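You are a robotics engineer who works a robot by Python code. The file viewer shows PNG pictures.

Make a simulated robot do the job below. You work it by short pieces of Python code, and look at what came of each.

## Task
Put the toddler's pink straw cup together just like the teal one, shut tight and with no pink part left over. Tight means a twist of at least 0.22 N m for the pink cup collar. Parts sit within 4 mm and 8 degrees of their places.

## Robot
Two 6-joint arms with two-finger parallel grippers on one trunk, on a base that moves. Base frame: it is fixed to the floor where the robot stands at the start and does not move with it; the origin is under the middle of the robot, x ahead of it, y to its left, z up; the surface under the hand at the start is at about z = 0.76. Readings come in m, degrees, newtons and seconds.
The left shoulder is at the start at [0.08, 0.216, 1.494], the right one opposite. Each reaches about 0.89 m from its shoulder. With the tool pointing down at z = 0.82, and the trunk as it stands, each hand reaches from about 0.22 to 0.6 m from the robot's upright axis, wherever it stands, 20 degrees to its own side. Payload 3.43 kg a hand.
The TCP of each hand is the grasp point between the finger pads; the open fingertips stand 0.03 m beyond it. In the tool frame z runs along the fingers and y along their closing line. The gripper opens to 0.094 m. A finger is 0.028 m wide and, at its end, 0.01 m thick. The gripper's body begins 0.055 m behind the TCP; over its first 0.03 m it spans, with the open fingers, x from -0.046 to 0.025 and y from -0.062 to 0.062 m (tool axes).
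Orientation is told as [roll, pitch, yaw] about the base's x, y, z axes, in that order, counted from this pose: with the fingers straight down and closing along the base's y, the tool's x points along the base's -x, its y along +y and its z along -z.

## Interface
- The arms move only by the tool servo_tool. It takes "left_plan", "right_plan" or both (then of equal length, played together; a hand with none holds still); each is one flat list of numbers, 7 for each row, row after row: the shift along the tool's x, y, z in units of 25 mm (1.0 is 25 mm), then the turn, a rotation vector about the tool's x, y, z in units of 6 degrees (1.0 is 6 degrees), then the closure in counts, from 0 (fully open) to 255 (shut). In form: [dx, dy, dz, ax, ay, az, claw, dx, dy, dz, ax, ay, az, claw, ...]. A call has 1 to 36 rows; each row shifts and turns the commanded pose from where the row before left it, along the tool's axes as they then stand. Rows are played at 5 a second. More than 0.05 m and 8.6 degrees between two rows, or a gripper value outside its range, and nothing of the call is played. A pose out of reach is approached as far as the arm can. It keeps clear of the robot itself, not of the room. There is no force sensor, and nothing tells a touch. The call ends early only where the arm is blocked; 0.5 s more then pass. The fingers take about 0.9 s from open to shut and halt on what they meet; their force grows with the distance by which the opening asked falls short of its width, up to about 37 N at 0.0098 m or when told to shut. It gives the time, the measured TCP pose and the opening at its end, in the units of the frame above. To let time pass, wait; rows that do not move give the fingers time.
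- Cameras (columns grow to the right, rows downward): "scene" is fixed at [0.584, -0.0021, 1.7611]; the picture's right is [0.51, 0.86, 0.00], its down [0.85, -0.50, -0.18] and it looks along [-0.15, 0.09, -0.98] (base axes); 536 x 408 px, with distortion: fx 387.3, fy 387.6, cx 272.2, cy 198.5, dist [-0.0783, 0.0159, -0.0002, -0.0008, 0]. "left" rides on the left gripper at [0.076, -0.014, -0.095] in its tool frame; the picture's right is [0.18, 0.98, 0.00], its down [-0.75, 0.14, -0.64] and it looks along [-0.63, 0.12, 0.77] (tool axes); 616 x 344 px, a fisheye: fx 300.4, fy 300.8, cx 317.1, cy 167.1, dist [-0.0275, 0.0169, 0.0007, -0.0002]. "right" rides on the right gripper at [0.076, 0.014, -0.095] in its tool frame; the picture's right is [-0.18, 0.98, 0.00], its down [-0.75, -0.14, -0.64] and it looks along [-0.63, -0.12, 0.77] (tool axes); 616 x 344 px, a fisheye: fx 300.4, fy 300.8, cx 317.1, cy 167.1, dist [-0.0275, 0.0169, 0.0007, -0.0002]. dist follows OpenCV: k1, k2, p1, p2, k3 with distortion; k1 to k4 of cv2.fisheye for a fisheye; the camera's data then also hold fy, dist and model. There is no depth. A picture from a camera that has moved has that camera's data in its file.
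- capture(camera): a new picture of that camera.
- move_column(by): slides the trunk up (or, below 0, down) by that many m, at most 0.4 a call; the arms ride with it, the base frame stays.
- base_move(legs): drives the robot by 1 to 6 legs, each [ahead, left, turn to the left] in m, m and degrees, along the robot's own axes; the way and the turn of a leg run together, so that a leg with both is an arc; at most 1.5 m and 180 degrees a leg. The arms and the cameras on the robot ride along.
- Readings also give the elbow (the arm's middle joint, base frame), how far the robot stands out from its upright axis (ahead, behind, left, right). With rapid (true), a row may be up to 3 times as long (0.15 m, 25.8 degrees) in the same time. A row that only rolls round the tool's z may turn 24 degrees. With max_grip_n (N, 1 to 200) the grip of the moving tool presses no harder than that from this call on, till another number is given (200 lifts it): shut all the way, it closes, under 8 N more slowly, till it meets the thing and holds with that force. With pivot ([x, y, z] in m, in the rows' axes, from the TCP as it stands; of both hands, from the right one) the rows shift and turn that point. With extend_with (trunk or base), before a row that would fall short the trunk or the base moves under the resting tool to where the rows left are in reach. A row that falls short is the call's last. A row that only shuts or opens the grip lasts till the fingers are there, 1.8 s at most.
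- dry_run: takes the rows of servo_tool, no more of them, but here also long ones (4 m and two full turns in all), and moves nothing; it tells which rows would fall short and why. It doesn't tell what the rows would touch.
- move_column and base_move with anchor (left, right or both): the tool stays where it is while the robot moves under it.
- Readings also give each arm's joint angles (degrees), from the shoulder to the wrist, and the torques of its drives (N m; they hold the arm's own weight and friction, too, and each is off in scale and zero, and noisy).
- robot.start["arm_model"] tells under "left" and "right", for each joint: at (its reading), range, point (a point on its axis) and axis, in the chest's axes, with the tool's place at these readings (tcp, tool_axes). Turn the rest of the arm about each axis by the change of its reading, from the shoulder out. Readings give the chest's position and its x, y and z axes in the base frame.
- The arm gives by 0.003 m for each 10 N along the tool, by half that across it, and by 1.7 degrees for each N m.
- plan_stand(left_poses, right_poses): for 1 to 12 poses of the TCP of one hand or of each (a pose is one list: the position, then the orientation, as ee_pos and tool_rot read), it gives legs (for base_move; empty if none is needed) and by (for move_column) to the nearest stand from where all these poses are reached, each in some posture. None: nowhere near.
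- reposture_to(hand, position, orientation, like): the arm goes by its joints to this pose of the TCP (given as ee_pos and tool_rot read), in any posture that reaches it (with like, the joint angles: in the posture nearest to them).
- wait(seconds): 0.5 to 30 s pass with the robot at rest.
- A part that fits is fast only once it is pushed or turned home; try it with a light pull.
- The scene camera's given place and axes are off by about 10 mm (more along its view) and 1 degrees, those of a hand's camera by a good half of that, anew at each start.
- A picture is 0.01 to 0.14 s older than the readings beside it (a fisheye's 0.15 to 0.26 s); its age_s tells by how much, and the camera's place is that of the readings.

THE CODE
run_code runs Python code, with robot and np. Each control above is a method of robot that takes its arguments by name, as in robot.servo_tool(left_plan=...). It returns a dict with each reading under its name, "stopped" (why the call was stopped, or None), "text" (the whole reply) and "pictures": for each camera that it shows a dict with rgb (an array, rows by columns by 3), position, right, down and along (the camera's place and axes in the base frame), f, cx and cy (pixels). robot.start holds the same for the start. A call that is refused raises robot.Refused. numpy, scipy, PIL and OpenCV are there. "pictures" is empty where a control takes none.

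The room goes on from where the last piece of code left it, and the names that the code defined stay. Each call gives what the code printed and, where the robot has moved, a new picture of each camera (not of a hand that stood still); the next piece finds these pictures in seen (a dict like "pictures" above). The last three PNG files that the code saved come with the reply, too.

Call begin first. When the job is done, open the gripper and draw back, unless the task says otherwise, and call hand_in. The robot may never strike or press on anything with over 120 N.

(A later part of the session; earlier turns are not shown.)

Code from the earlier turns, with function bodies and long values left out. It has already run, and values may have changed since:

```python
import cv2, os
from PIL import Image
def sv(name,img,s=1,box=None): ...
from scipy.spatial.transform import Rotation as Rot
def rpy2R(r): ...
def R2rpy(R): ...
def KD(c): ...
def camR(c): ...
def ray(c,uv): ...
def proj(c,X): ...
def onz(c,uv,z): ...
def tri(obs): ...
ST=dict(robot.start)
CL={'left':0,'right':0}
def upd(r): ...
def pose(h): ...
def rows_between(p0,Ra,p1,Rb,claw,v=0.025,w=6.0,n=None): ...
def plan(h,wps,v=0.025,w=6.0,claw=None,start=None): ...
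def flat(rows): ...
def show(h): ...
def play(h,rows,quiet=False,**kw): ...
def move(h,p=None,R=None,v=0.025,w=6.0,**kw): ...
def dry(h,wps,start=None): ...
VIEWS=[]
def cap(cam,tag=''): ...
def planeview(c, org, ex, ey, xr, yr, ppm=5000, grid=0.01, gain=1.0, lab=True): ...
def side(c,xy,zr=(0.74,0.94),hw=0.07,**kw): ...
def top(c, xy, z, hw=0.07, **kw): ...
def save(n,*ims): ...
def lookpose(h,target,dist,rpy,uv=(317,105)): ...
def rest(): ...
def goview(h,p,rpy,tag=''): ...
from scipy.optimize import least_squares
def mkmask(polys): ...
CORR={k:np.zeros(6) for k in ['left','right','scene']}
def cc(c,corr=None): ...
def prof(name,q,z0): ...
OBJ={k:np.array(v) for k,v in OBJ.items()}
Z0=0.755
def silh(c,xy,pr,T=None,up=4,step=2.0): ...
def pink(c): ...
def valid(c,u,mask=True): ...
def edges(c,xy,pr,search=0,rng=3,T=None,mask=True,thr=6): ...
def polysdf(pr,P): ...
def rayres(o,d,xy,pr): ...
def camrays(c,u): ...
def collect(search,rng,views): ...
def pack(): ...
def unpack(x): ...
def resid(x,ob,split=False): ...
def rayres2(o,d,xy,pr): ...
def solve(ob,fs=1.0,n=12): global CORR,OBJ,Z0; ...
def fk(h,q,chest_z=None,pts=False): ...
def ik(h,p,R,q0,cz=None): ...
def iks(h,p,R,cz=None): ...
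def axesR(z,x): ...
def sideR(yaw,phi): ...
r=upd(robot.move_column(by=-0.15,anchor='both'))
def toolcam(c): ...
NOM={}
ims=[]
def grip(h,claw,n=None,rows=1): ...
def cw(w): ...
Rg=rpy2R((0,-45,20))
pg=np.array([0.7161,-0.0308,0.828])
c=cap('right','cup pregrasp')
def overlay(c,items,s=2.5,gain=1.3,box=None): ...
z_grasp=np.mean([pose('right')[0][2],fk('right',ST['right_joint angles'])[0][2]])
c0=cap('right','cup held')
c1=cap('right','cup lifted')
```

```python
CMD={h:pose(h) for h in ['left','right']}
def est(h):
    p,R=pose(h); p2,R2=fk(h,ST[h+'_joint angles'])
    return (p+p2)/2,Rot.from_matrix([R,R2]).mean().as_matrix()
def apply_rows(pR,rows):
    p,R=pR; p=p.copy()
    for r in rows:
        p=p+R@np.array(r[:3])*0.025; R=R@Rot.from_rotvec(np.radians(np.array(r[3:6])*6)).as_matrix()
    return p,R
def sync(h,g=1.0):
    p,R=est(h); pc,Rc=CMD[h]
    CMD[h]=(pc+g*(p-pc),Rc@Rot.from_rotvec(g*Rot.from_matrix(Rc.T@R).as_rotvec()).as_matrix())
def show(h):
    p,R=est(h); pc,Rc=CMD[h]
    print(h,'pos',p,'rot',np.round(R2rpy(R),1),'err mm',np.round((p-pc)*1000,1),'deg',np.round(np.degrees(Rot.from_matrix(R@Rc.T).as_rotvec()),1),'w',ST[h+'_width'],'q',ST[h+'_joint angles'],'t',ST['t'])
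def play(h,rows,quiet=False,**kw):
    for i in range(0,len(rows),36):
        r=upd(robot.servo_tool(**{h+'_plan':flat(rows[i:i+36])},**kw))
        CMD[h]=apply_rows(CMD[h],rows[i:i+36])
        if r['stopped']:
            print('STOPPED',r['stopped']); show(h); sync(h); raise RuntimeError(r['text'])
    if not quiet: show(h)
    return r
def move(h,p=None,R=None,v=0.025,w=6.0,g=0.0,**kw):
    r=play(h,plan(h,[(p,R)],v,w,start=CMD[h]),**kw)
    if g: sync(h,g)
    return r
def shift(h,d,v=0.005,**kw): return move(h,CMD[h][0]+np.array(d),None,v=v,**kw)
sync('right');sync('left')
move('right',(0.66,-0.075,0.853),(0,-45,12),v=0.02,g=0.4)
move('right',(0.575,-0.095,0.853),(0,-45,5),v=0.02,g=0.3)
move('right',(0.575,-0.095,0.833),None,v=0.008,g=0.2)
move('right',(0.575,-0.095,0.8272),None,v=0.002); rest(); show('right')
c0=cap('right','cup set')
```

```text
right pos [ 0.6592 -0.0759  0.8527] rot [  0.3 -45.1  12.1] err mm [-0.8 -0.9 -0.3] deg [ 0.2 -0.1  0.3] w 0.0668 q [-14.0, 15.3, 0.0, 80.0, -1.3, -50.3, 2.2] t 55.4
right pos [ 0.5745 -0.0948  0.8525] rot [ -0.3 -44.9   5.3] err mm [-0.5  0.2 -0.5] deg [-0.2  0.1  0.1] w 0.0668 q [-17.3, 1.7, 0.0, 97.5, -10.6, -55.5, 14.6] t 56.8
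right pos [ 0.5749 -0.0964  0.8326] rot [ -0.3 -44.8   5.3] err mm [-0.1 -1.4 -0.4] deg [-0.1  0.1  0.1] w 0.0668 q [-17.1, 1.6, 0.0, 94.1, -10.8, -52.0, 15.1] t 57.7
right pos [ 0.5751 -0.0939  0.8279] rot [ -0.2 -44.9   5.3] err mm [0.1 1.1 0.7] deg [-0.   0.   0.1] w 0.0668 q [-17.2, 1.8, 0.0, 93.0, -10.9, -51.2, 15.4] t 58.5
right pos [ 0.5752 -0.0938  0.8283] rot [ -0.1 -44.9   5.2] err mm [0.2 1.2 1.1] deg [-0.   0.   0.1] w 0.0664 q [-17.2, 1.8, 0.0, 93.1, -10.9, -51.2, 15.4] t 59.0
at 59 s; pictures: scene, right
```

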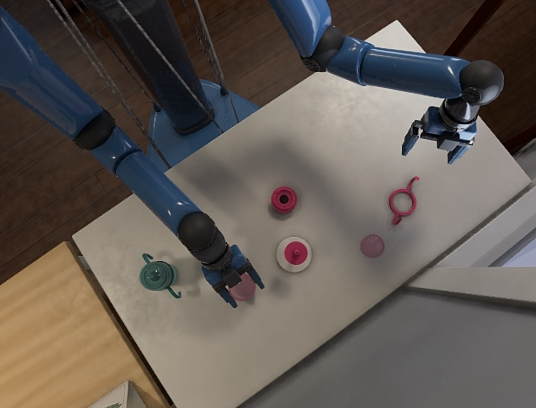

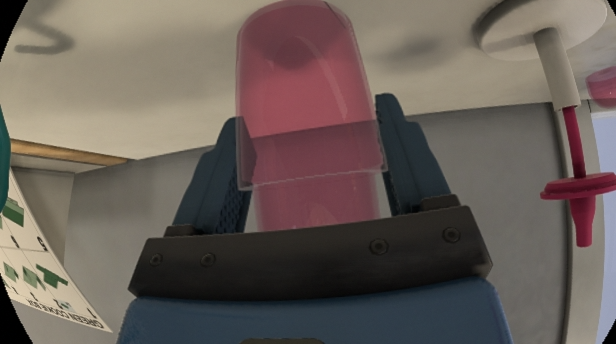

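```python
grip('right',0,rows=2)
p,R=CMD['right']; move('right',p-0.08*R[:,2],None,v=0.015,g=0.3); rest(); a=cap('right','cup new')
move('right',(0.52,-0.10,0.95),(0,-20,5),g=0.3); rest(); b=cap('right','cup new')
def fitobj(name,views,q0,free,z0=None,search=6,mask=True):
    q=np.array(q0,float); z0=Z0 if z0 is None else z0
    for it in range(2):
        O=[];D=[]
        for v in views:
            c=cc(v); e=edges(c,q[:2],prof(name,q[2:],z0),search if it==0 else 0,3,mask=mask)
            if e is None: print('none',v['id']); continue
            O.append(np.tile(c['position'],(len(e),1)));D.append(ray(c,e))
        O=np.vstack(O);D=np.vstack(D)
        def f(y):
            qq=q.copy(); qq[free]+=(y-1)*0.001
            return rayres2(O,D,qq[:2],prof(name,qq[2:],z0))*300
        s=least_squares(f,np.ones(len(free)),loss='soft_l1',f_scale=0.4,diff_step=0.05); q[free]+=(s.x-1)*0.001
    print(name,q,'n',len(O),'med',np.median(np.abs(s.fun)).round(2)); return q
q=OBJ['cup'].copy(); q[:2]=(0.575,-0.095)
CUP=fitobj('cup',[a,b],q,[0,1,2,3,4,5,6])
v6=cc(VIEWS[6]); v16=cc(VIEWS[16])
save('a.png',top(v6,OBJ['ring'][:2],Z0+0.0083,hw=0.08,gain=1.3),top(v16,OBJ['ring'][:2],Z0+0.0083,hw=0.08,gain=1.3))
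save('b.png',side(cc(VIEWS[8]),OBJ['ring'][:2],zr=(0.74,0.84),hw=0.09),side(cc(a),CUP[:2],zr=(0.74,0.88),hw=0.05,gain=1.3))
```

```text
right pos [ 0.5751 -0.0949  0.8271] rot [ -0.2 -44.9   5.2] err mm [ 0.1  0.1 -0.1] deg [-0.   0.   0.1] w 0.0938 q [-17.1, 1.7, 0.0, 93.0, -10.9, -51.0, 15.4] t 60.0
right pos [ 0.5189 -0.0986  0.882 ] rot [ -0.2 -44.9   5.2] err mm [ 0.2  1.3 -1.9] deg [-0.   0.   0.1] w 0.0938 q [-19.5, -6.5, 0.0, 111.6, -11.5, -61.7, 15.7] t 61.6
right pos [ 0.5207 -0.0993  0.9504] rot [  0.  -19.8   4.8] err mm [0.7 0.7 0.4] deg [-0.   0.2 -0.2] w 0.0938 q [-16.5, 10.8, 0.0, 113.6, -4.1, -104.8, 10.0] t 63.5
cup [ 0.5729 -0.0954  0.0275  0.0322  0.0798  0.0264  0.1059] n 196 med 0.3
at 64 s; pictures: scene, right, a.png, b.png
```

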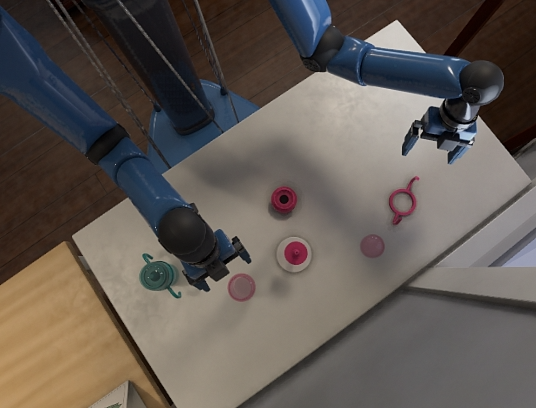

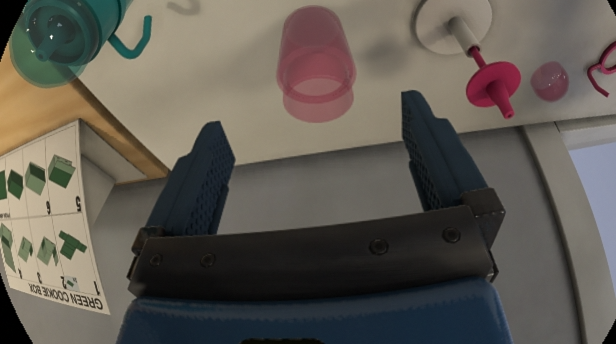

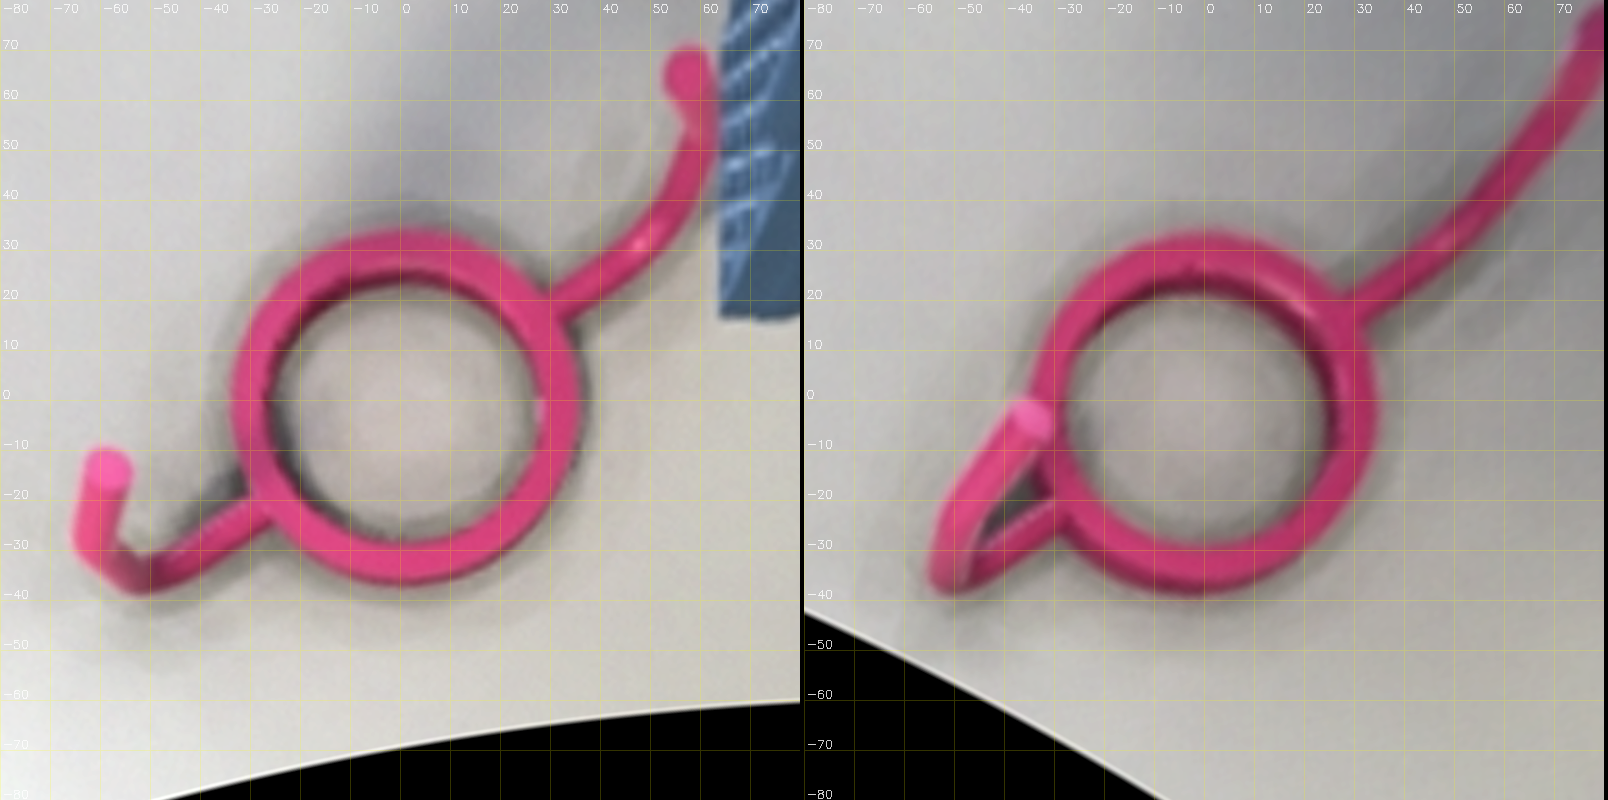

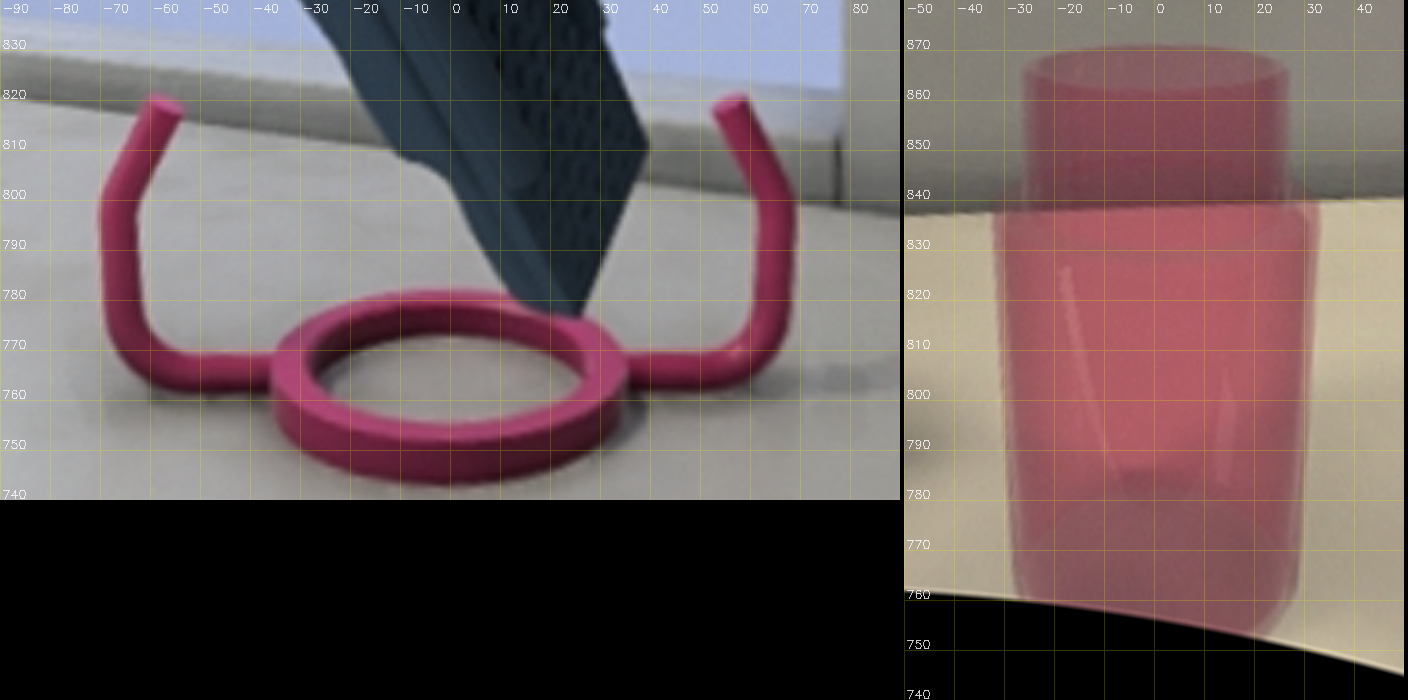

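```python
H=np.array([0.45,0.03,1.05])
for nm,xl,xr in [('A',(-1,0,0),(0,0,-1)),('B',(0,0,-1),(-1,0,0)),('C',(-1,0,-1),(-1,0,1)),('D',(-1,0,1),(-1,0,-1)),('E',(-1,0,0),(0,0,1))]:
    print(nm,iks('left',H+(0,0.026,0),axesR((0,-1,0),xl)),'\n ',iks('right',H-(0,0.026,0),axesR((0,1,0),xr)))
print(iks('right',(0.573,-0.095,0.92),rpy2R((0,0,45))),iks('right',(0.573,-0.095,0.92),rpy2R((0,0,-45))))
print(iks('left',(0.592,0.3705,0.87),rpy2R((0,0,-11.8))))
```

```text
A [array([  7.,   4.,   0., 105.,  92., -97.,  18.]), array([   7.,    4.,    0.,  105.,  -88.,   97., -162.])] 
  [array([ -2.,   3.,   0., 105.,  89., -88., -72.]), array([ -2.,   3.,   0., 105., -91.,  88., 108.])]
B [array([  7.,   4.,   0., 105.,  92., -97., -72.]), array([  7.,   4.,   0., 105., -88.,  97., 108.])] 
  [array([ -2.,   3.,   0., 105.,  89., -88.,  18.]), array([  -2.,    3.,    0.,  105.,  -91.,   88., -162.])]
C [array([  7.,   4.,   0., 105.,  92., -97., -27.]), array([  7.,   4.,   0., 105., -88.,  97., 153.])] 
  [array([ -2.,   3.,   0., 105.,  89., -88.,  63.]), array([  -2.,    3.,    0.,  105.,  -91.,   88., -117.])]
D [array([  7.,   4.,   0., 105.,  92., -97.,  63.]), array([   7.,    4.,    0.,  105.,  -88.,   97., -117.])] 
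  [array([ -2.,   3.,   0., 105.,  89., -88., -27.]), array([ -2.,   3.,   0., 105., -91.,  88., 153.])]
E [array([  7.,   4.,   0., 105.,  92., -97.,  18.]), array([   7.,    4.,    0.,  105.,  -88.,   97., -162.])] 
  [array([ -2.,   3.,   0., 105.,  89., -88., 108.]), array([ -2.,   3.,   0., 105., -91.,  88., -72.])]
[array([ -14.,   27.,    0.,   85.,    0., -112.,  -31.])] [array([ -14.,   27.,    0.,   85.,    0., -112.,   59.])]
[array([  17.,   31.,    0.,   70.,    0., -101.,  -29.])]
at 64 s; pictures: none, as the robot has not moved
```

```python
RY=-11.8
sync('left')
dry('left',[((0.56,0.39,0.90),(0,-15,-25)),((0.5922,0.3705,0.865),(0,0,RY)),((0.5922,0.3705,0.792),None)])
move('left',(0.56,0.39,0.90),(0,-15,-25),g=0.5)
move('left',(0.5922,0.3705,0.865),(0,0,RY),g=0.5); rest(); a=cap('left','over ring')
move('left',(0.5922,0.3705,0.82),None,v=0.012,g=0.3); rest(); b=cap('left','over ring')
q=fitobj('ring',[a],OBJ['ring'],[0,1]);q=fitobj('ring',[b],OBJ['ring'],[0,1]);q=fitobj('ring',[a,b],OBJ['ring'],[0,1,2])
save('a.png',overlay(cc(b),[(q[:2],prof('ring',q[2:],Z0))]))
```

```text
every row is in reach
left pos [0.5602 0.389  0.8983] rot [  0.1 -14.6 -25. ] err mm [ 0.2 -1.  -1.7] deg [0.2 0.3 0. ] w 0.0939 q [24.3, 21.0, 0.0, 89.7, 11.2, -100.8, -46.2] t 65.3
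left pos [0.5925 0.3706 0.8661] rot [  0.2  -0.3 -11.5] err mm [0.3 0.1 1.1] deg [ 0.1 -0.4  0.4] w 0.0939 q [16.9, 30.3, 0.0, 70.2, 0.0, -100.1, -28.4] t 66.6
left pos [0.5924 0.3708 0.8202] rot [  0.1  -0.1 -11.7] err mm [0.2 0.3 0.2] deg [ 0.  0. -0.] w 0.0939 q [16.9, 30.5, 0.0, 61.5, 0.0, -91.8, -28.5] t 68.4
ring [0.5919 0.3698 0.0344 0.0083] n 133 med 0.26
ring [0.5917 0.3701 0.0344 0.0083] n 147 med 0.21
ring [0.5919 0.37   0.0345 0.0083] n 283 med 0.27
at 69 s; pictures: scene, left, a.png
```

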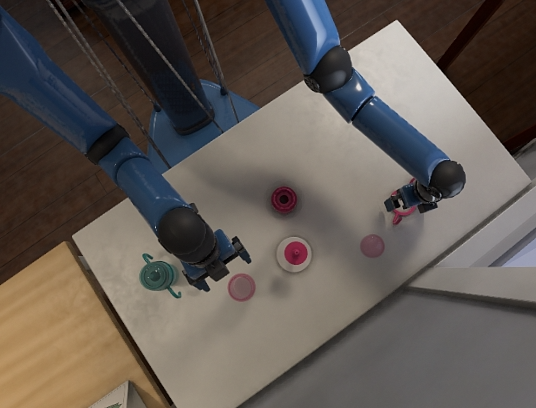

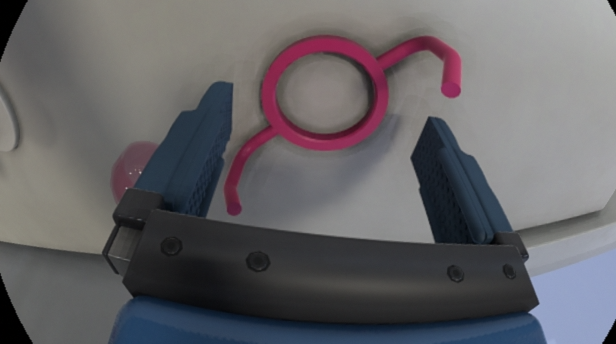

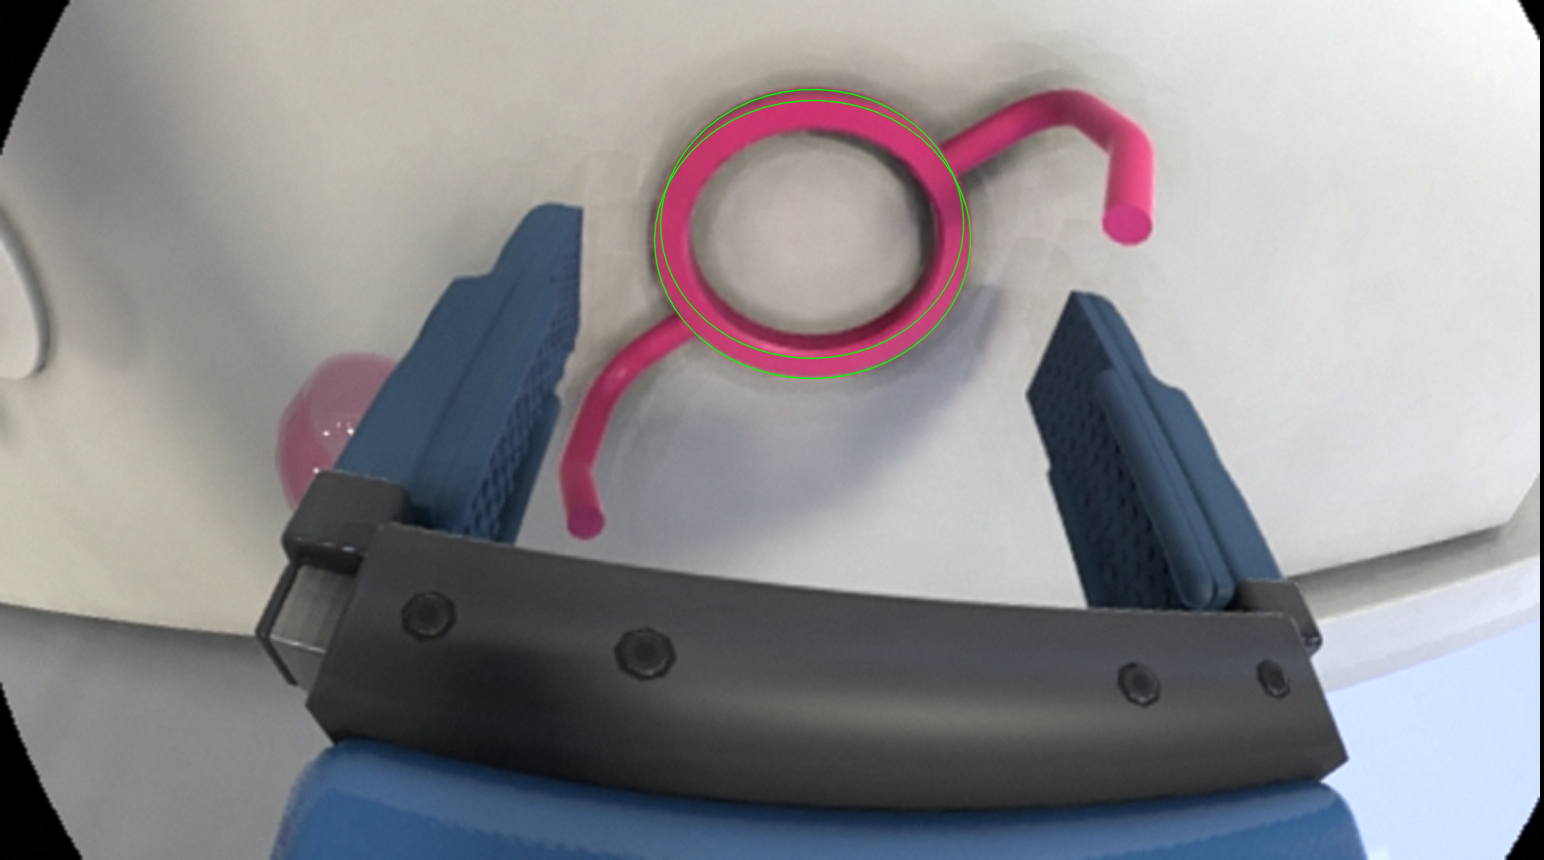

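```python
move('left',(0.5919,0.370,0.797),None,v=0.008)
move('left',(0.5919,0.370,0.7918),None,v=0.002); rest(); show('left'); print(ST['left_joint torques'])
a=cap('left','ring pre')
grip('left',255,20,rows=2); rest(); show('left')
b=cap('left','ring held')
shift('left',(0,0,0.03),v=0.008); rest(); c=cap('left','ring lifted')
save('a.png',np.vstack([a['rgb'],b['rgb'],c['rgb']]))
```

```text
left pos [0.5921 0.3709 0.7973] rot [  0.1  -0.1 -11.7] err mm [0.2 0.9 0.3] deg [ 0.  0. -0.] w 0.0939 q [16.9, 31.0, 0.0, 56.6, 0.0, -87.4, -28.5] t 69.7
left pos [0.5919 0.3697 0.7925] rot [  0.1  -0.2 -11.7] err mm [-0.  -0.3  0.7] deg [-0. -0. -0.] w 0.0939 q [16.8, 31.0, 0.0, 55.7, 0.0, -86.5, -28.4] t 70.8
left pos [0.5922 0.3704 0.7926] rot [  0.1  -0.2 -11.7] err mm [0.3 0.4 0.8] deg [ 0.  -0.1 -0. ] w 0.0939 q [16.9, 31.1, 0.0, 55.6, 0.0, -86.4, -28.5] t 71.3
[0.06, 11.91, 0.73, 8.5, -0.1, -0.01, -0.08]
left pos [0.592  0.3707 0.7927] rot [  0.1  -0.1 -11.7] err mm [0.1 0.7 0.9] deg [-0.   0.1 -0. ] w 0.0693 q [16.9, 31.3, 0.0, 55.2, 0.0, -86.4, -28.5] t 73.0
left pos [0.5923 0.3708 0.793 ] rot [  0.1  -0.1 -11.7] err mm [0.4 0.8 1.2] deg [ 0.  0. -0.] w 0.0693 q [16.9, 31.3, 0.0, 55.3, 0.0, -86.4, -28.5] t 73.5
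left pos [0.5923 0.3694 0.822 ] rot [  0.   -0.1 -11.7] err mm [ 0.4 -0.6  0.2] deg [-0.1  0.1 -0. ] w 0.0693 q [16.8, 30.4, 0.0, 62.0, 0.0, -92.4, -28.4] t 74.8
at 75 s; pictures: scene, left, a.png
```

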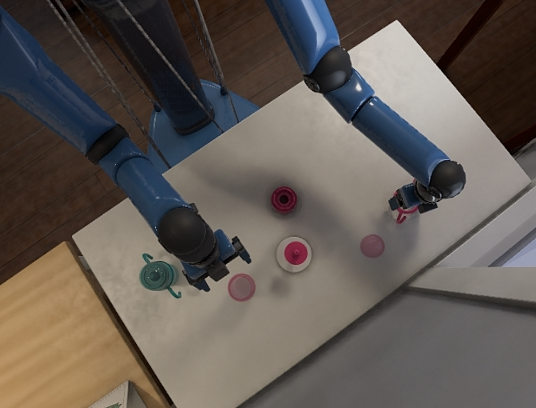

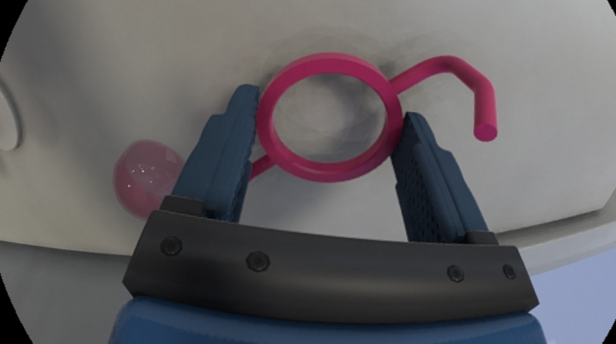

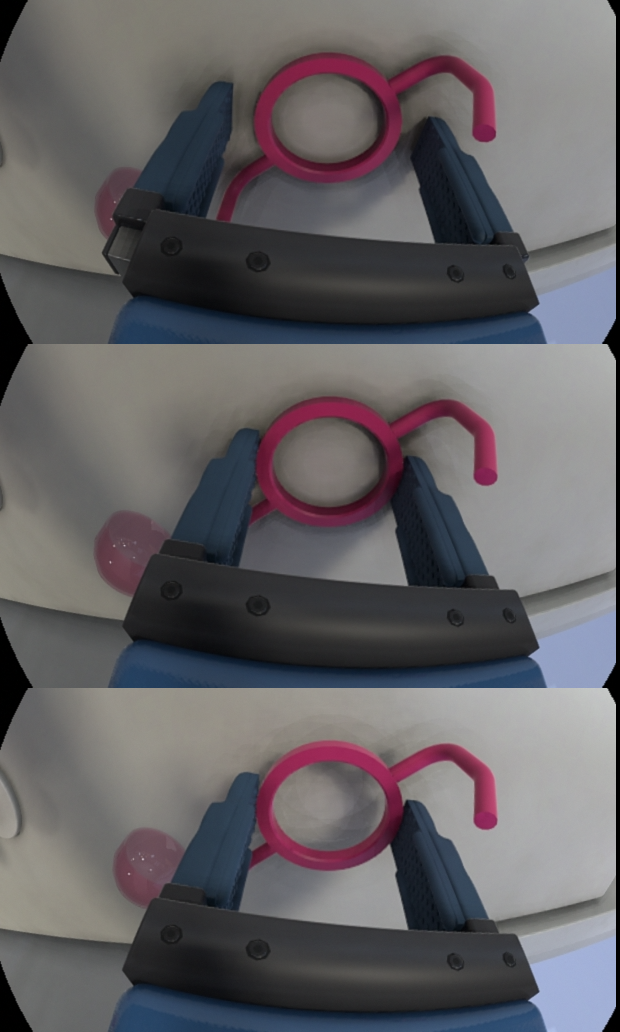

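```python
RL=axesR((0,-1,0),(-1,0,0)); RR=axesR((0,1,0),(0,0,-1))
wl=[((0.57,0.34,0.88),(0,0,-8)),((0.52,0.24,0.95),(-45,0,0)),(H+(0,0.0274,0),RL)]
wr=[((0.50,-0.10,1.0),(0,-45,10)),(H+(0,-0.09,0),RR)]
dry('left',wl,start=CMD['left']); dry('right',wr,start=CMD['right'])
```

```text
left hand would fall short: row 5, 6, 7, 8, 9 (row 5: joint 5 at its end (1 is at the shoulder); short by 0.011 m and 3.0 degrees; another posture of the arm reaches the last pose; with extend_with the robot looks for a place from which the rows are in reach)
every row is in reach
at 75 s; pictures: scene
```

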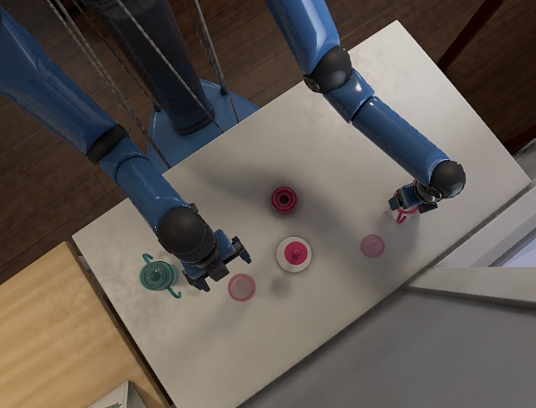

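```python
def track(h,wps,start=None,q0=None,cz=None,every=2):
    st=CMD[h] if start is None else start; q=np.array(ST[h+'_joint angles'] if q0 is None else q0,float)
    rows=plan(h,wps,0.025,6,start=st); pr=st
    for i,r in enumerate(rows):
        pr=apply_rows(pr,[r]); q,e=ik(h,pr[0],pr[1],q,cz)
        if i%every==0 or i==len(rows)-1 or e>1: print(i,np.round(pr[0],3),np.round(q).astype(int),'%.1f'%e)
    return q
wl=[((0.58,0.34,0.87),(0,-10,-12)),((0.57,0.24,0.95),(-25,-30,-10)),((0.52,0.13,1.02),(-65,-20,-10)),(H+(0,0.0274,0),RL)]
track('left',wl); dry('left',wl,start=CMD['left'])
track('right',wr)
```

```text
0 [0.588 0.36  0.838] [ 17  27   0  70   2 -94 -28] 0.0
2 [0.58 0.34 0.87] [ 16  22   0  84   5 -97 -27] 0.0
4 [0.577 0.307 0.897] [ 17  19   0  91  15 -99 -26] 0.0
6 [0.573 0.273 0.923] [  17   17    0   97   26 -100  -24] 0.0
8 [0.57 0.24 0.95] [ 17  15   0 101  36 -99 -22] 0.0
10 [0.556 0.209 0.97 ] [  17   17    0  100   46 -105  -18] 0.0
12 [0.541 0.177 0.99 ] [  16   18    0   98   57 -109  -13] 0.0
14 [0.527 0.146 1.01 ] [  14   18    0   96   67 -111   -8] 0.0
16 [0.508 0.118 1.025] [  13   16    0   96   76 -110    0] 0.0
18 [0.485 0.094 1.035] [  11   11    0  100   83 -106    8] 0.0
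20 [0.462 0.07  1.045] [   9    6    0  103   89 -100   15] 0.0
21 [0.45  0.057 1.05 ] [  7   4   0 105  92 -97  18] 0.0
every row is in reach
0 [ 0.516 -0.1    0.96 ] [ -17    8    0  118   -5 -101    9] 0.0
2 [ 0.508 -0.1    0.98 ] [-18   2   0 125  -5 -93   8] 0.0
4 [ 0.5 -0.1  1. ] [-18  -3   0 131  -6 -83   7] 0.0
6 [ 0.493 -0.095  1.007] [-12  -7   0 133   9 -76  -4] 0.0
8 [ 0.487 -0.089  1.013] [ -6  -8   0 132  25 -73 -17] 0.0
10 [ 0.48  -0.084  1.02 ] [  0  -9   0 130  42 -73 -31] 0.0
12 [ 0.473 -0.079  1.027] [  4  -8   0 126  57 -76 -43] 0.0
14 [ 0.467 -0.073  1.033] [  7  -5   0 121  69 -81 -53] 0.0
16 [ 0.46  -0.068  1.04 ] [  8  -2   0 115  80 -87 -61] 0.0
18 [ 0.453 -0.063  1.047] [  8   2   0 108  89 -94 -68] 0.0
19 [ 0.45 -0.06  1.05] [  7   4   0 105  92 -97 -72] 0.0
at 75 s; pictures: scene
```

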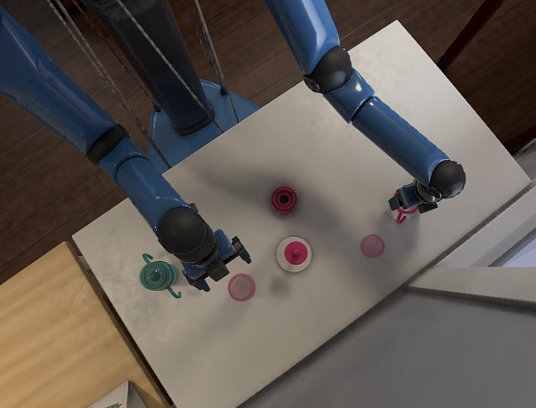

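```python
def path(h,wps,v=0.025,w=6.0,g=0.4,**kw):
    r=play(h,plan(h,wps,v,w,start=CMD[h]),**kw)
    if g: sync(h,g)
    return r
path('right',wr)
path('left',wl); rest(); show('left'); show('right')
a=cap('left','ho'); b=cap('right','ho')
sv('a.png',b['rgb'],2.5)
```

```text
right pos [ 0.4502 -0.0601  1.0495] rot [-39.6 -89.7 129.8] err mm [ 0.2 -0.1 -0.5] deg [-0.3 -0.2  0.2] w 0.0938 q [7.5, 3.9, 0.0, 104.6, 92.2, -97.4, -71.6] t 79.6
left pos [0.4486 0.0585 1.05  ] rot [-90.2   0.   -0.1] err mm [-1.4  1.1 -0. ] deg [-0.2  0.  -0.1] w 0.0693 q [7.3, 3.5, 0.0, 104.7, 92.5, -96.9, 18.4] t 84.4
left pos [0.4486 0.0584 1.05  ] rot [-90.1  -0.1  -0. ] err mm [-0.9  0.6  0.1] deg [-0.1 -0.1 -0. ] w 0.0693 q [7.3, 3.5, 0.0, 104.8, 92.4, -96.9, 18.4] t 84.9
right pos [ 0.4506 -0.0591  1.0502] rot [-28.8 -89.6 118.9] err mm [0.5 1.  0.4] deg [-0.3 -0.1  0.1] w 0.0938 q [7.5, 3.9, 0.0, 104.8, 92.1, -97.3, -71.4] t 84.9
at 85 s; pictures: scene, right, left, a.png
```

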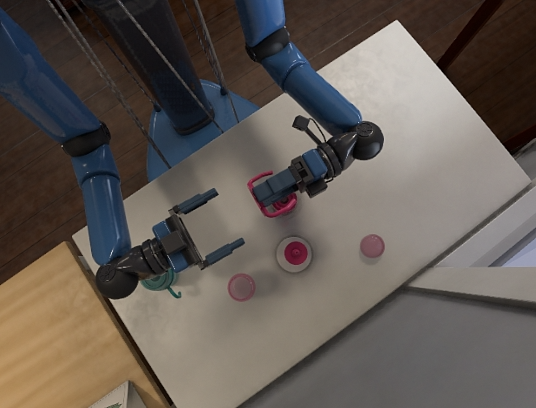

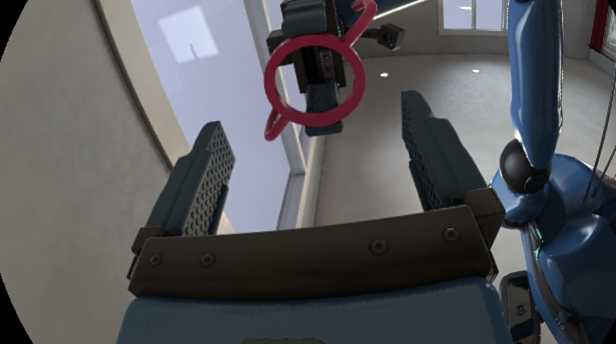

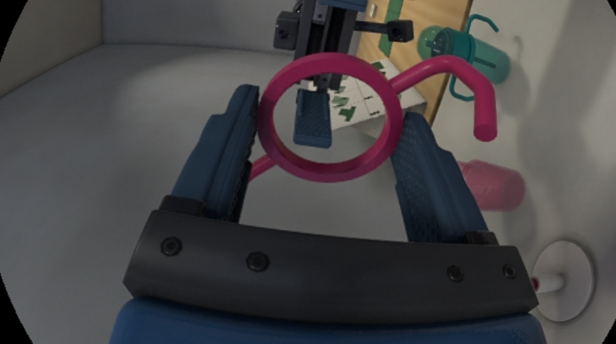

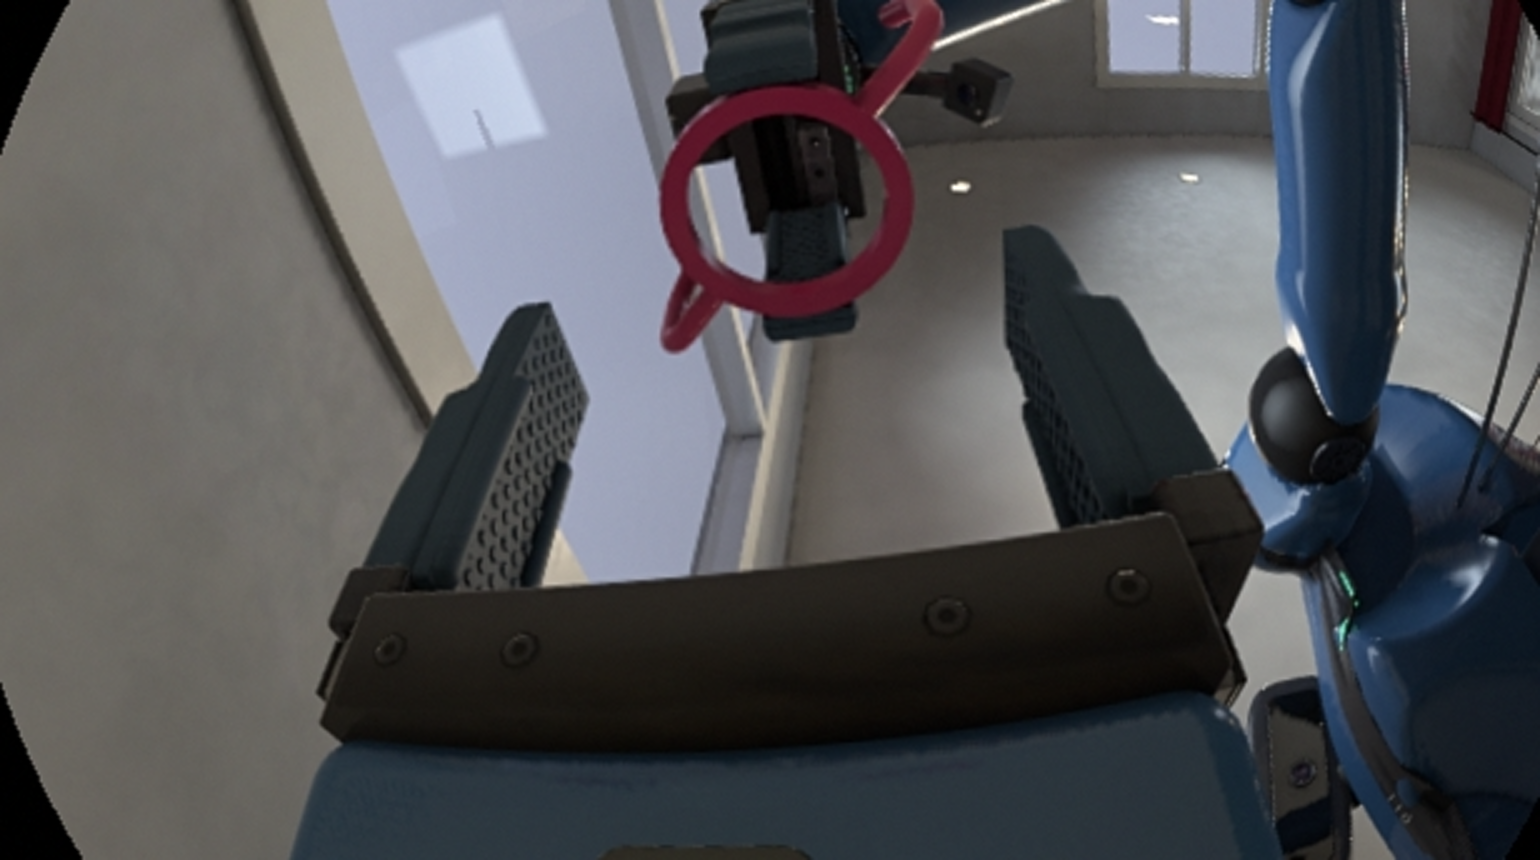

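```python
def fitpose(pr,cs,T,free=(0,1,2),search=5,mask=False,excl=None,thr=6):
    # pr: profile about local z ; T=(t,R); params: local dx,dy,dz,rx,ry
    t,R=np.array(T[0],float),np.array(T[1],float); free=list(free)
    def mk(y):
        x=np.zeros(5); x[free]=(y-1)*0.001; return t+R@x[:3],R@Rot.from_rotvec([x[3]*20,x[4]*20,0]).as_matrix()
    for it in range(3):
        O=[];D=[];E=[]
        for c in cs:
            e=edges(c,(0,0),pr,search if it==0 else 0,3,T=(t,R),mask=mask,thr=thr)
            if e is None: print('none'); continue
            if excl is not None: e=e[~excl(c,e)]
            E.append(e);O.append(np.tile(c['position'],(len(e),1)));D.append(ray(c,e))
        O=np.vstack(O);D=np.vstack(D)
        def f(y):
            t2,R2=mk(y); return rayres2((O-t2)@R2,D@R2,(0,0),pr)*300
        s=least_squares(f,np.ones(len(free)),loss='cauchy',f_scale=0.5,diff_step=0.05); t,R=mk(s.x)
    print('fit t',t,'axis',R[:,2],'n',len(O),'med',np.median(np.abs(s.fun)).round(2))
    return t,R
def ovl(c,items,s=2.5,gain=1.3,box=None):
    im=np.clip(cv2.resize(c['rgb'],None,fx=s,fy=s,interpolation=cv2.INTER_CUBIC)*gain,0,255).astype(np.uint8)
    a=np.linspace(0,2*np.pi,60)
    for j,((t,R),pr) in enumerate(items):
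        for r,z in pr:
            u=proj(c,np.c_[r*np.cos(a),r*np.sin(a),np.full(60,z)]@R.T+t)*s+(s-1)/2
            cv2.polylines(im,[np.round(u*8).astype(np.int32)],False,[(0,255,0),(0,255,255),(255,255,0)][j%3],1,cv2.LINE_AA,3)
    if box is not None: im=im[int(box[1]*s):int(box[3]*s),int(box[0]*s):int(box[2]*s)]
    return im
I3=np.eye(3)
PRING=np.array([(0.0345,-0.0042),(0.0345,0.0042)])
Tl=fitpose(PRING,[toolcam(a)],((0,0,0.0274),I3))
Tr=fitpose(PRING,[toolcam(b)],((0,0,0.09),I3))
move('right',CMD['right'][0]+(0,0.04,0),None,v=0.01); rest(); b=cap('right','ho')
Tr=fitpose(PRING,[toolcam(b)],((0,0,0.05),I3))
Tr2=fitpose(PRING,[toolcam(b)],Tr,free=range(5))
save('a.png',ovl(toolcam(b),[(Tr,PRING)]))
```

```text
fit t [ 0.0003 -0.0002  0.0261] axis [0. 0. 1.] n 178 med 0.11
fit t [-0.0009  0.0007  0.0875] axis [0. 0. 1.] n 129 med 0.28
right pos [ 0.4507 -0.0189  1.05  ] rot [-20.6 -89.7 110.8] err mm [0.6 1.1 0.2] deg [-0.2 -0.   0.1] w 0.0938 q [1.4, 3.4, 0.0, 105.3, 90.2, -91.6, -71.4] t 86.0
fit t [-0.0001  0.0011  0.0479] axis [0. 0. 1.] n 132 med 0.19
fit t [-0.      0.0012  0.0483] axis [-0.0223 -0.0105  0.9997] n 124 med 0.14
at 86 s; pictures: scene, right, a.png
```

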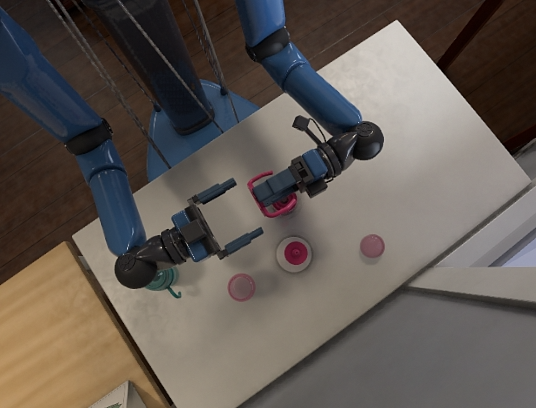

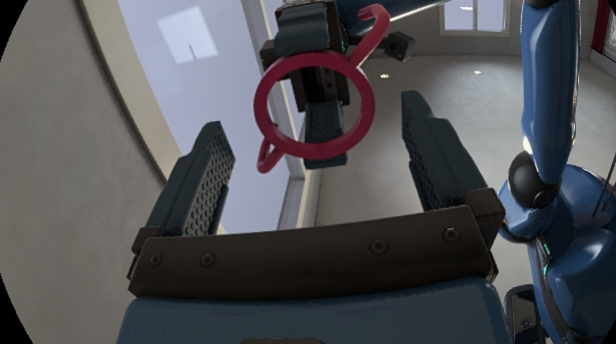

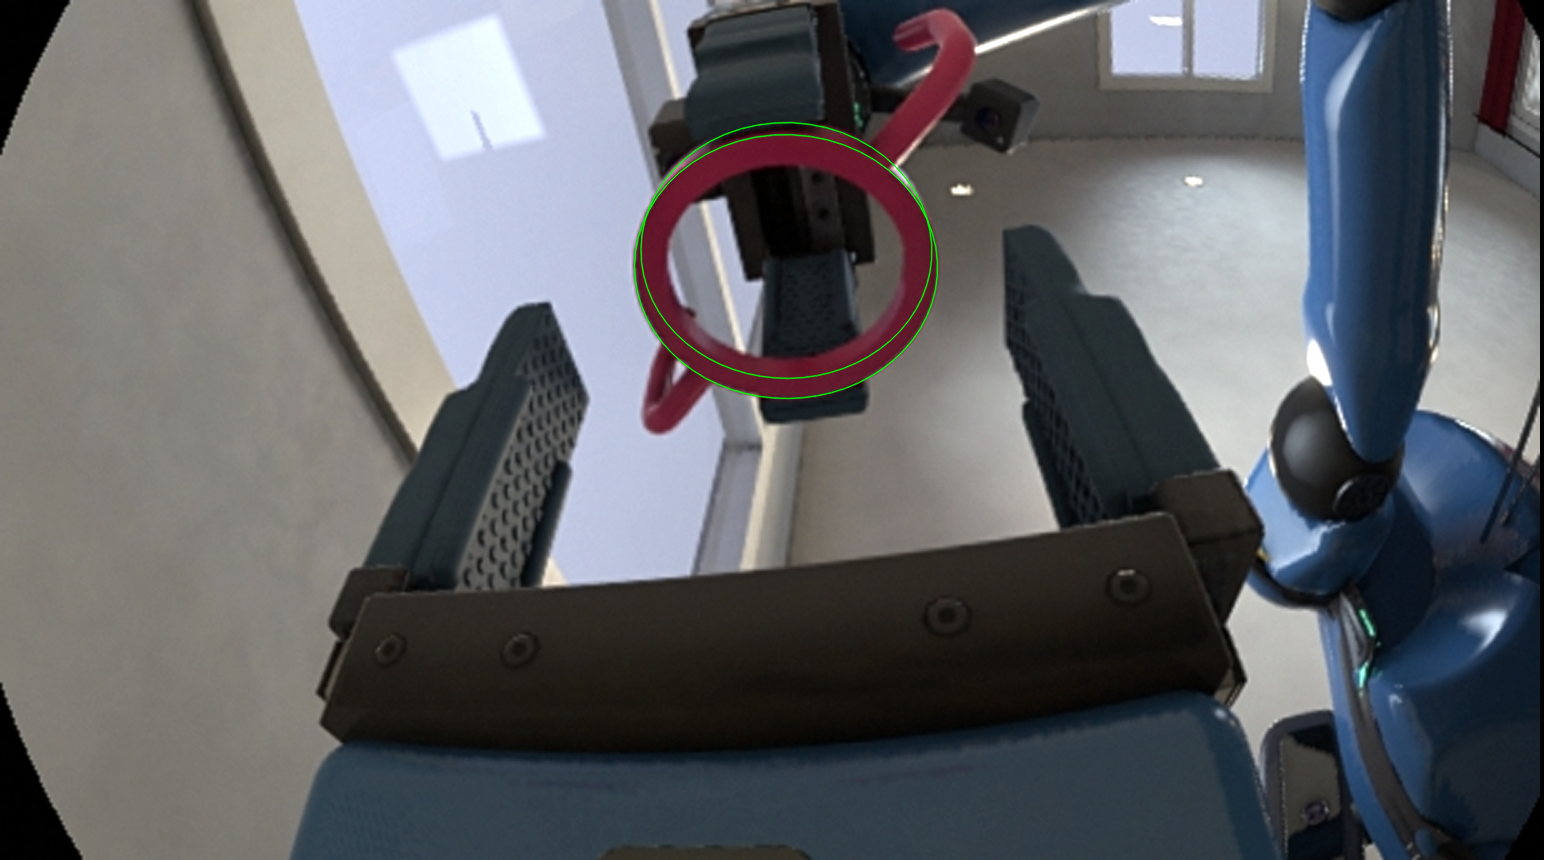

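```python
def tshift(h,d,v=0.005,**kw): return shift(h,CMD[h][1]@np.array(d),v=v,**kw)
tshift('right',(0,0.001,0.026),v=0.006); rest(); b=cap('right','ho'); a=cap('left','ho')
Tr=fitpose(PRING,[toolcam(b)],((0,0,0.023),I3))
save('a.png',np.vstack([ovl(toolcam(b),[(Tr,PRING)],s=2),ovl(toolcam(a),[],s=2)]))
```

```text
right pos [0.4487 0.0065 1.0497] rot [-29.9 -89.6 120. ] err mm [-0.4  0.5 -0.1] deg [-0.2 -0.1  0. ] w 0.0938 q [-2.6, 3.2, 0.0, 105.5, 88.9, -87.8, -71.5] t 87.8
fit t [-0.0003 -0.0006  0.0219] axis [0. 0. 1.] n 142 med 0.21
at 88 s; pictures: scene, right, a.png
```

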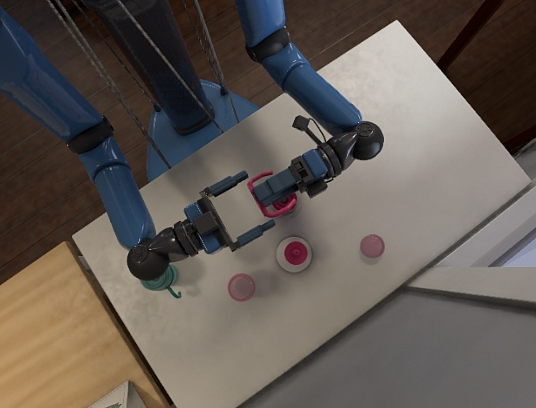

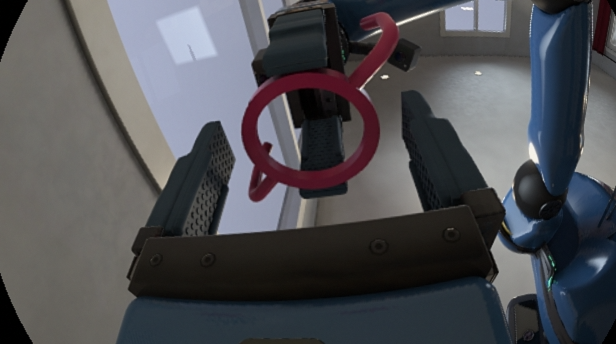

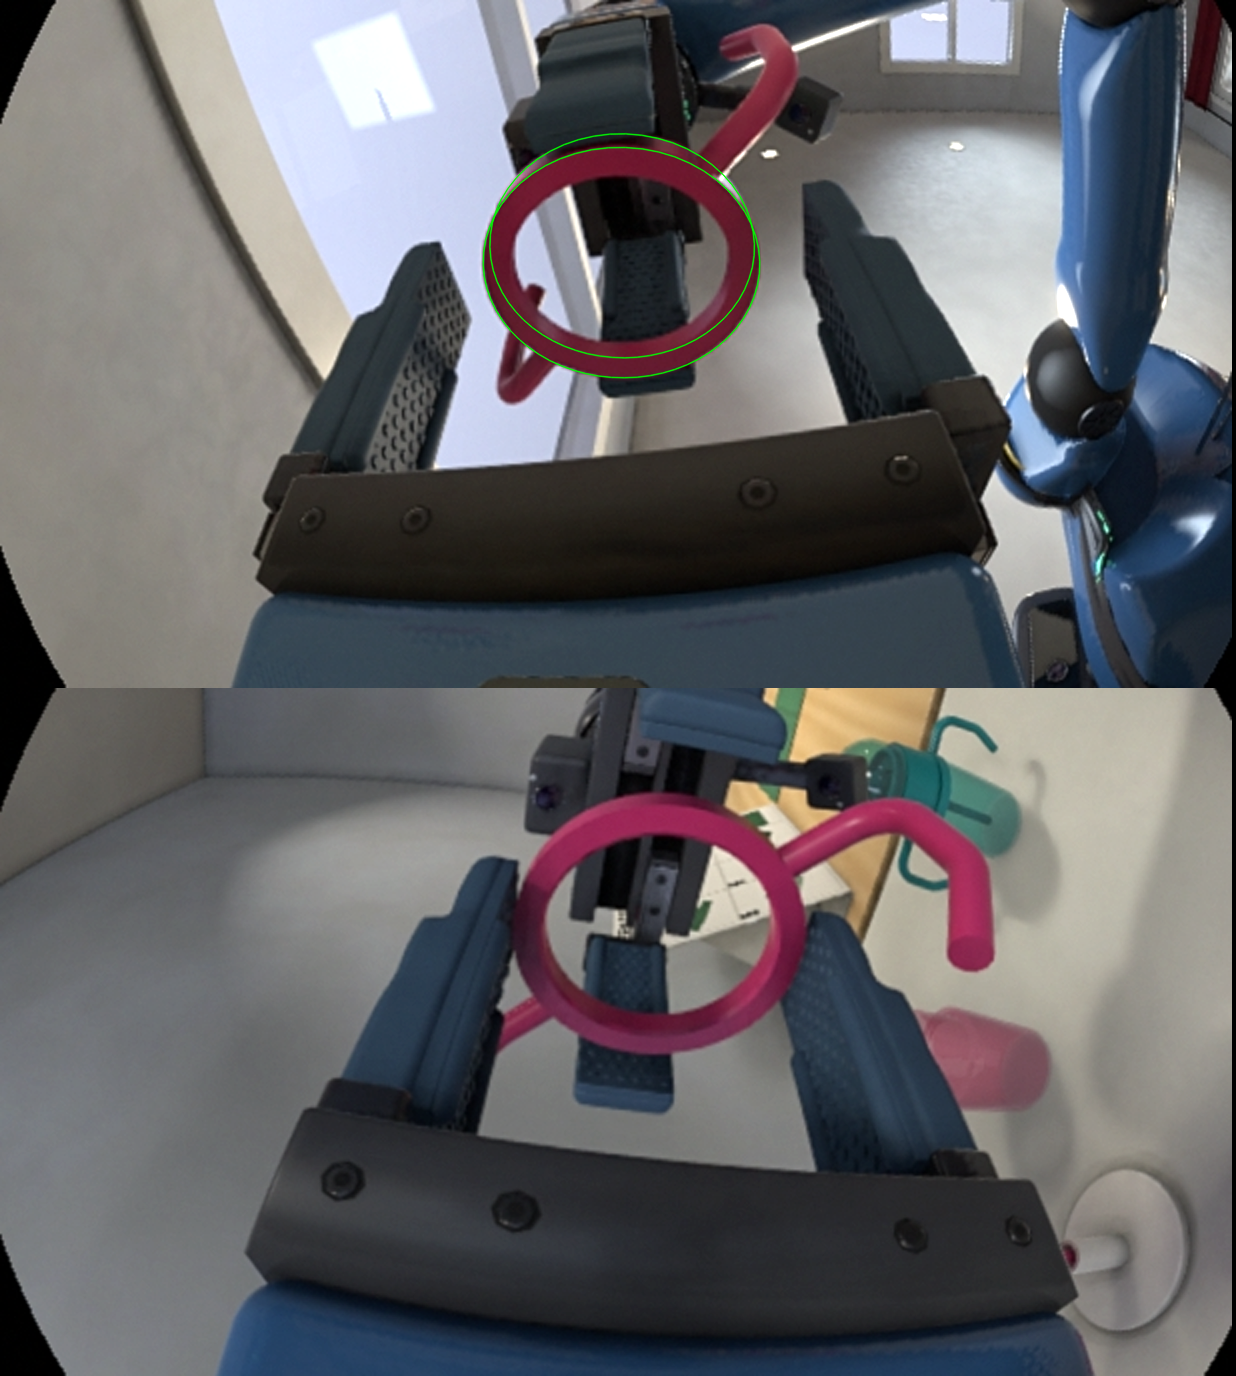

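```python
grip('right',255,20,rows=2); rest(); show('right')
assert 0.066<ST['right_width']<0.072
grip('left',0,rows=2)
tshift('left',(0,0,-0.10),v=0.012); rest()
b=cap('right','ring in right'); a=cap('left','ho')
Tr=fitpose(PRING,[toolcam(b)],((0,0,0.023),I3)); Tr2=fitpose(PRING,[toolcam(b)],Tr,free=range(5))
save('a.png',np.vstack([ovl(toolcam(b),[(Tr,PRING)],s=2),ovl(toolcam(a),[],s=2)]))
```

```text
right pos [0.4491 0.0062 1.05  ] rot [ -94.   -89.7 -175.9] err mm [0.1 0.3 0.3] deg [ 0.1 -0.2 -0. ] w 0.0691 q [-2.5, 3.1, 0.0, 105.4, 89.2, -87.6, -71.8] t 90.1
right pos [0.4492 0.0062 1.05  ] rot [ -95.1  -89.7 -174.9] err mm [0.2 0.3 0.3] deg [ 0.1 -0.2 -0. ] w 0.0691 q [-2.5, 3.1, 0.0, 105.4, 89.2, -87.6, -71.8] t 90.6
left pos [0.4486 0.0587 1.0498] rot [-89.9   0.3  -0.2] err mm [-0.9  0.9 -0.1] deg [ 0.1  0.3 -0.2] w 0.094 q [7.3, 3.6, 0.0, 104.8, 92.3, -97.2, 18.9] t 91.6
left pos [0.4506 0.1578 1.0514] rot [-90.    0.3  -0.2] err mm [ 1.2 -0.   1.5] deg [ 0.1  0.3 -0.1] w 0.094 q [21.5, 7.7, 0.0, 100.0, 96.8, -110.6, 19.2] t 93.9
fit t [-0.0001  0.0001  0.0228] axis [0. 0. 1.] n 164 med 0.19
fit t [-0.0001  0.0001  0.0228] axis [ 0.0007 -0.0142  0.9999] n 164 med 0.13
at 94 s; pictures: scene, right, left, a.png
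```

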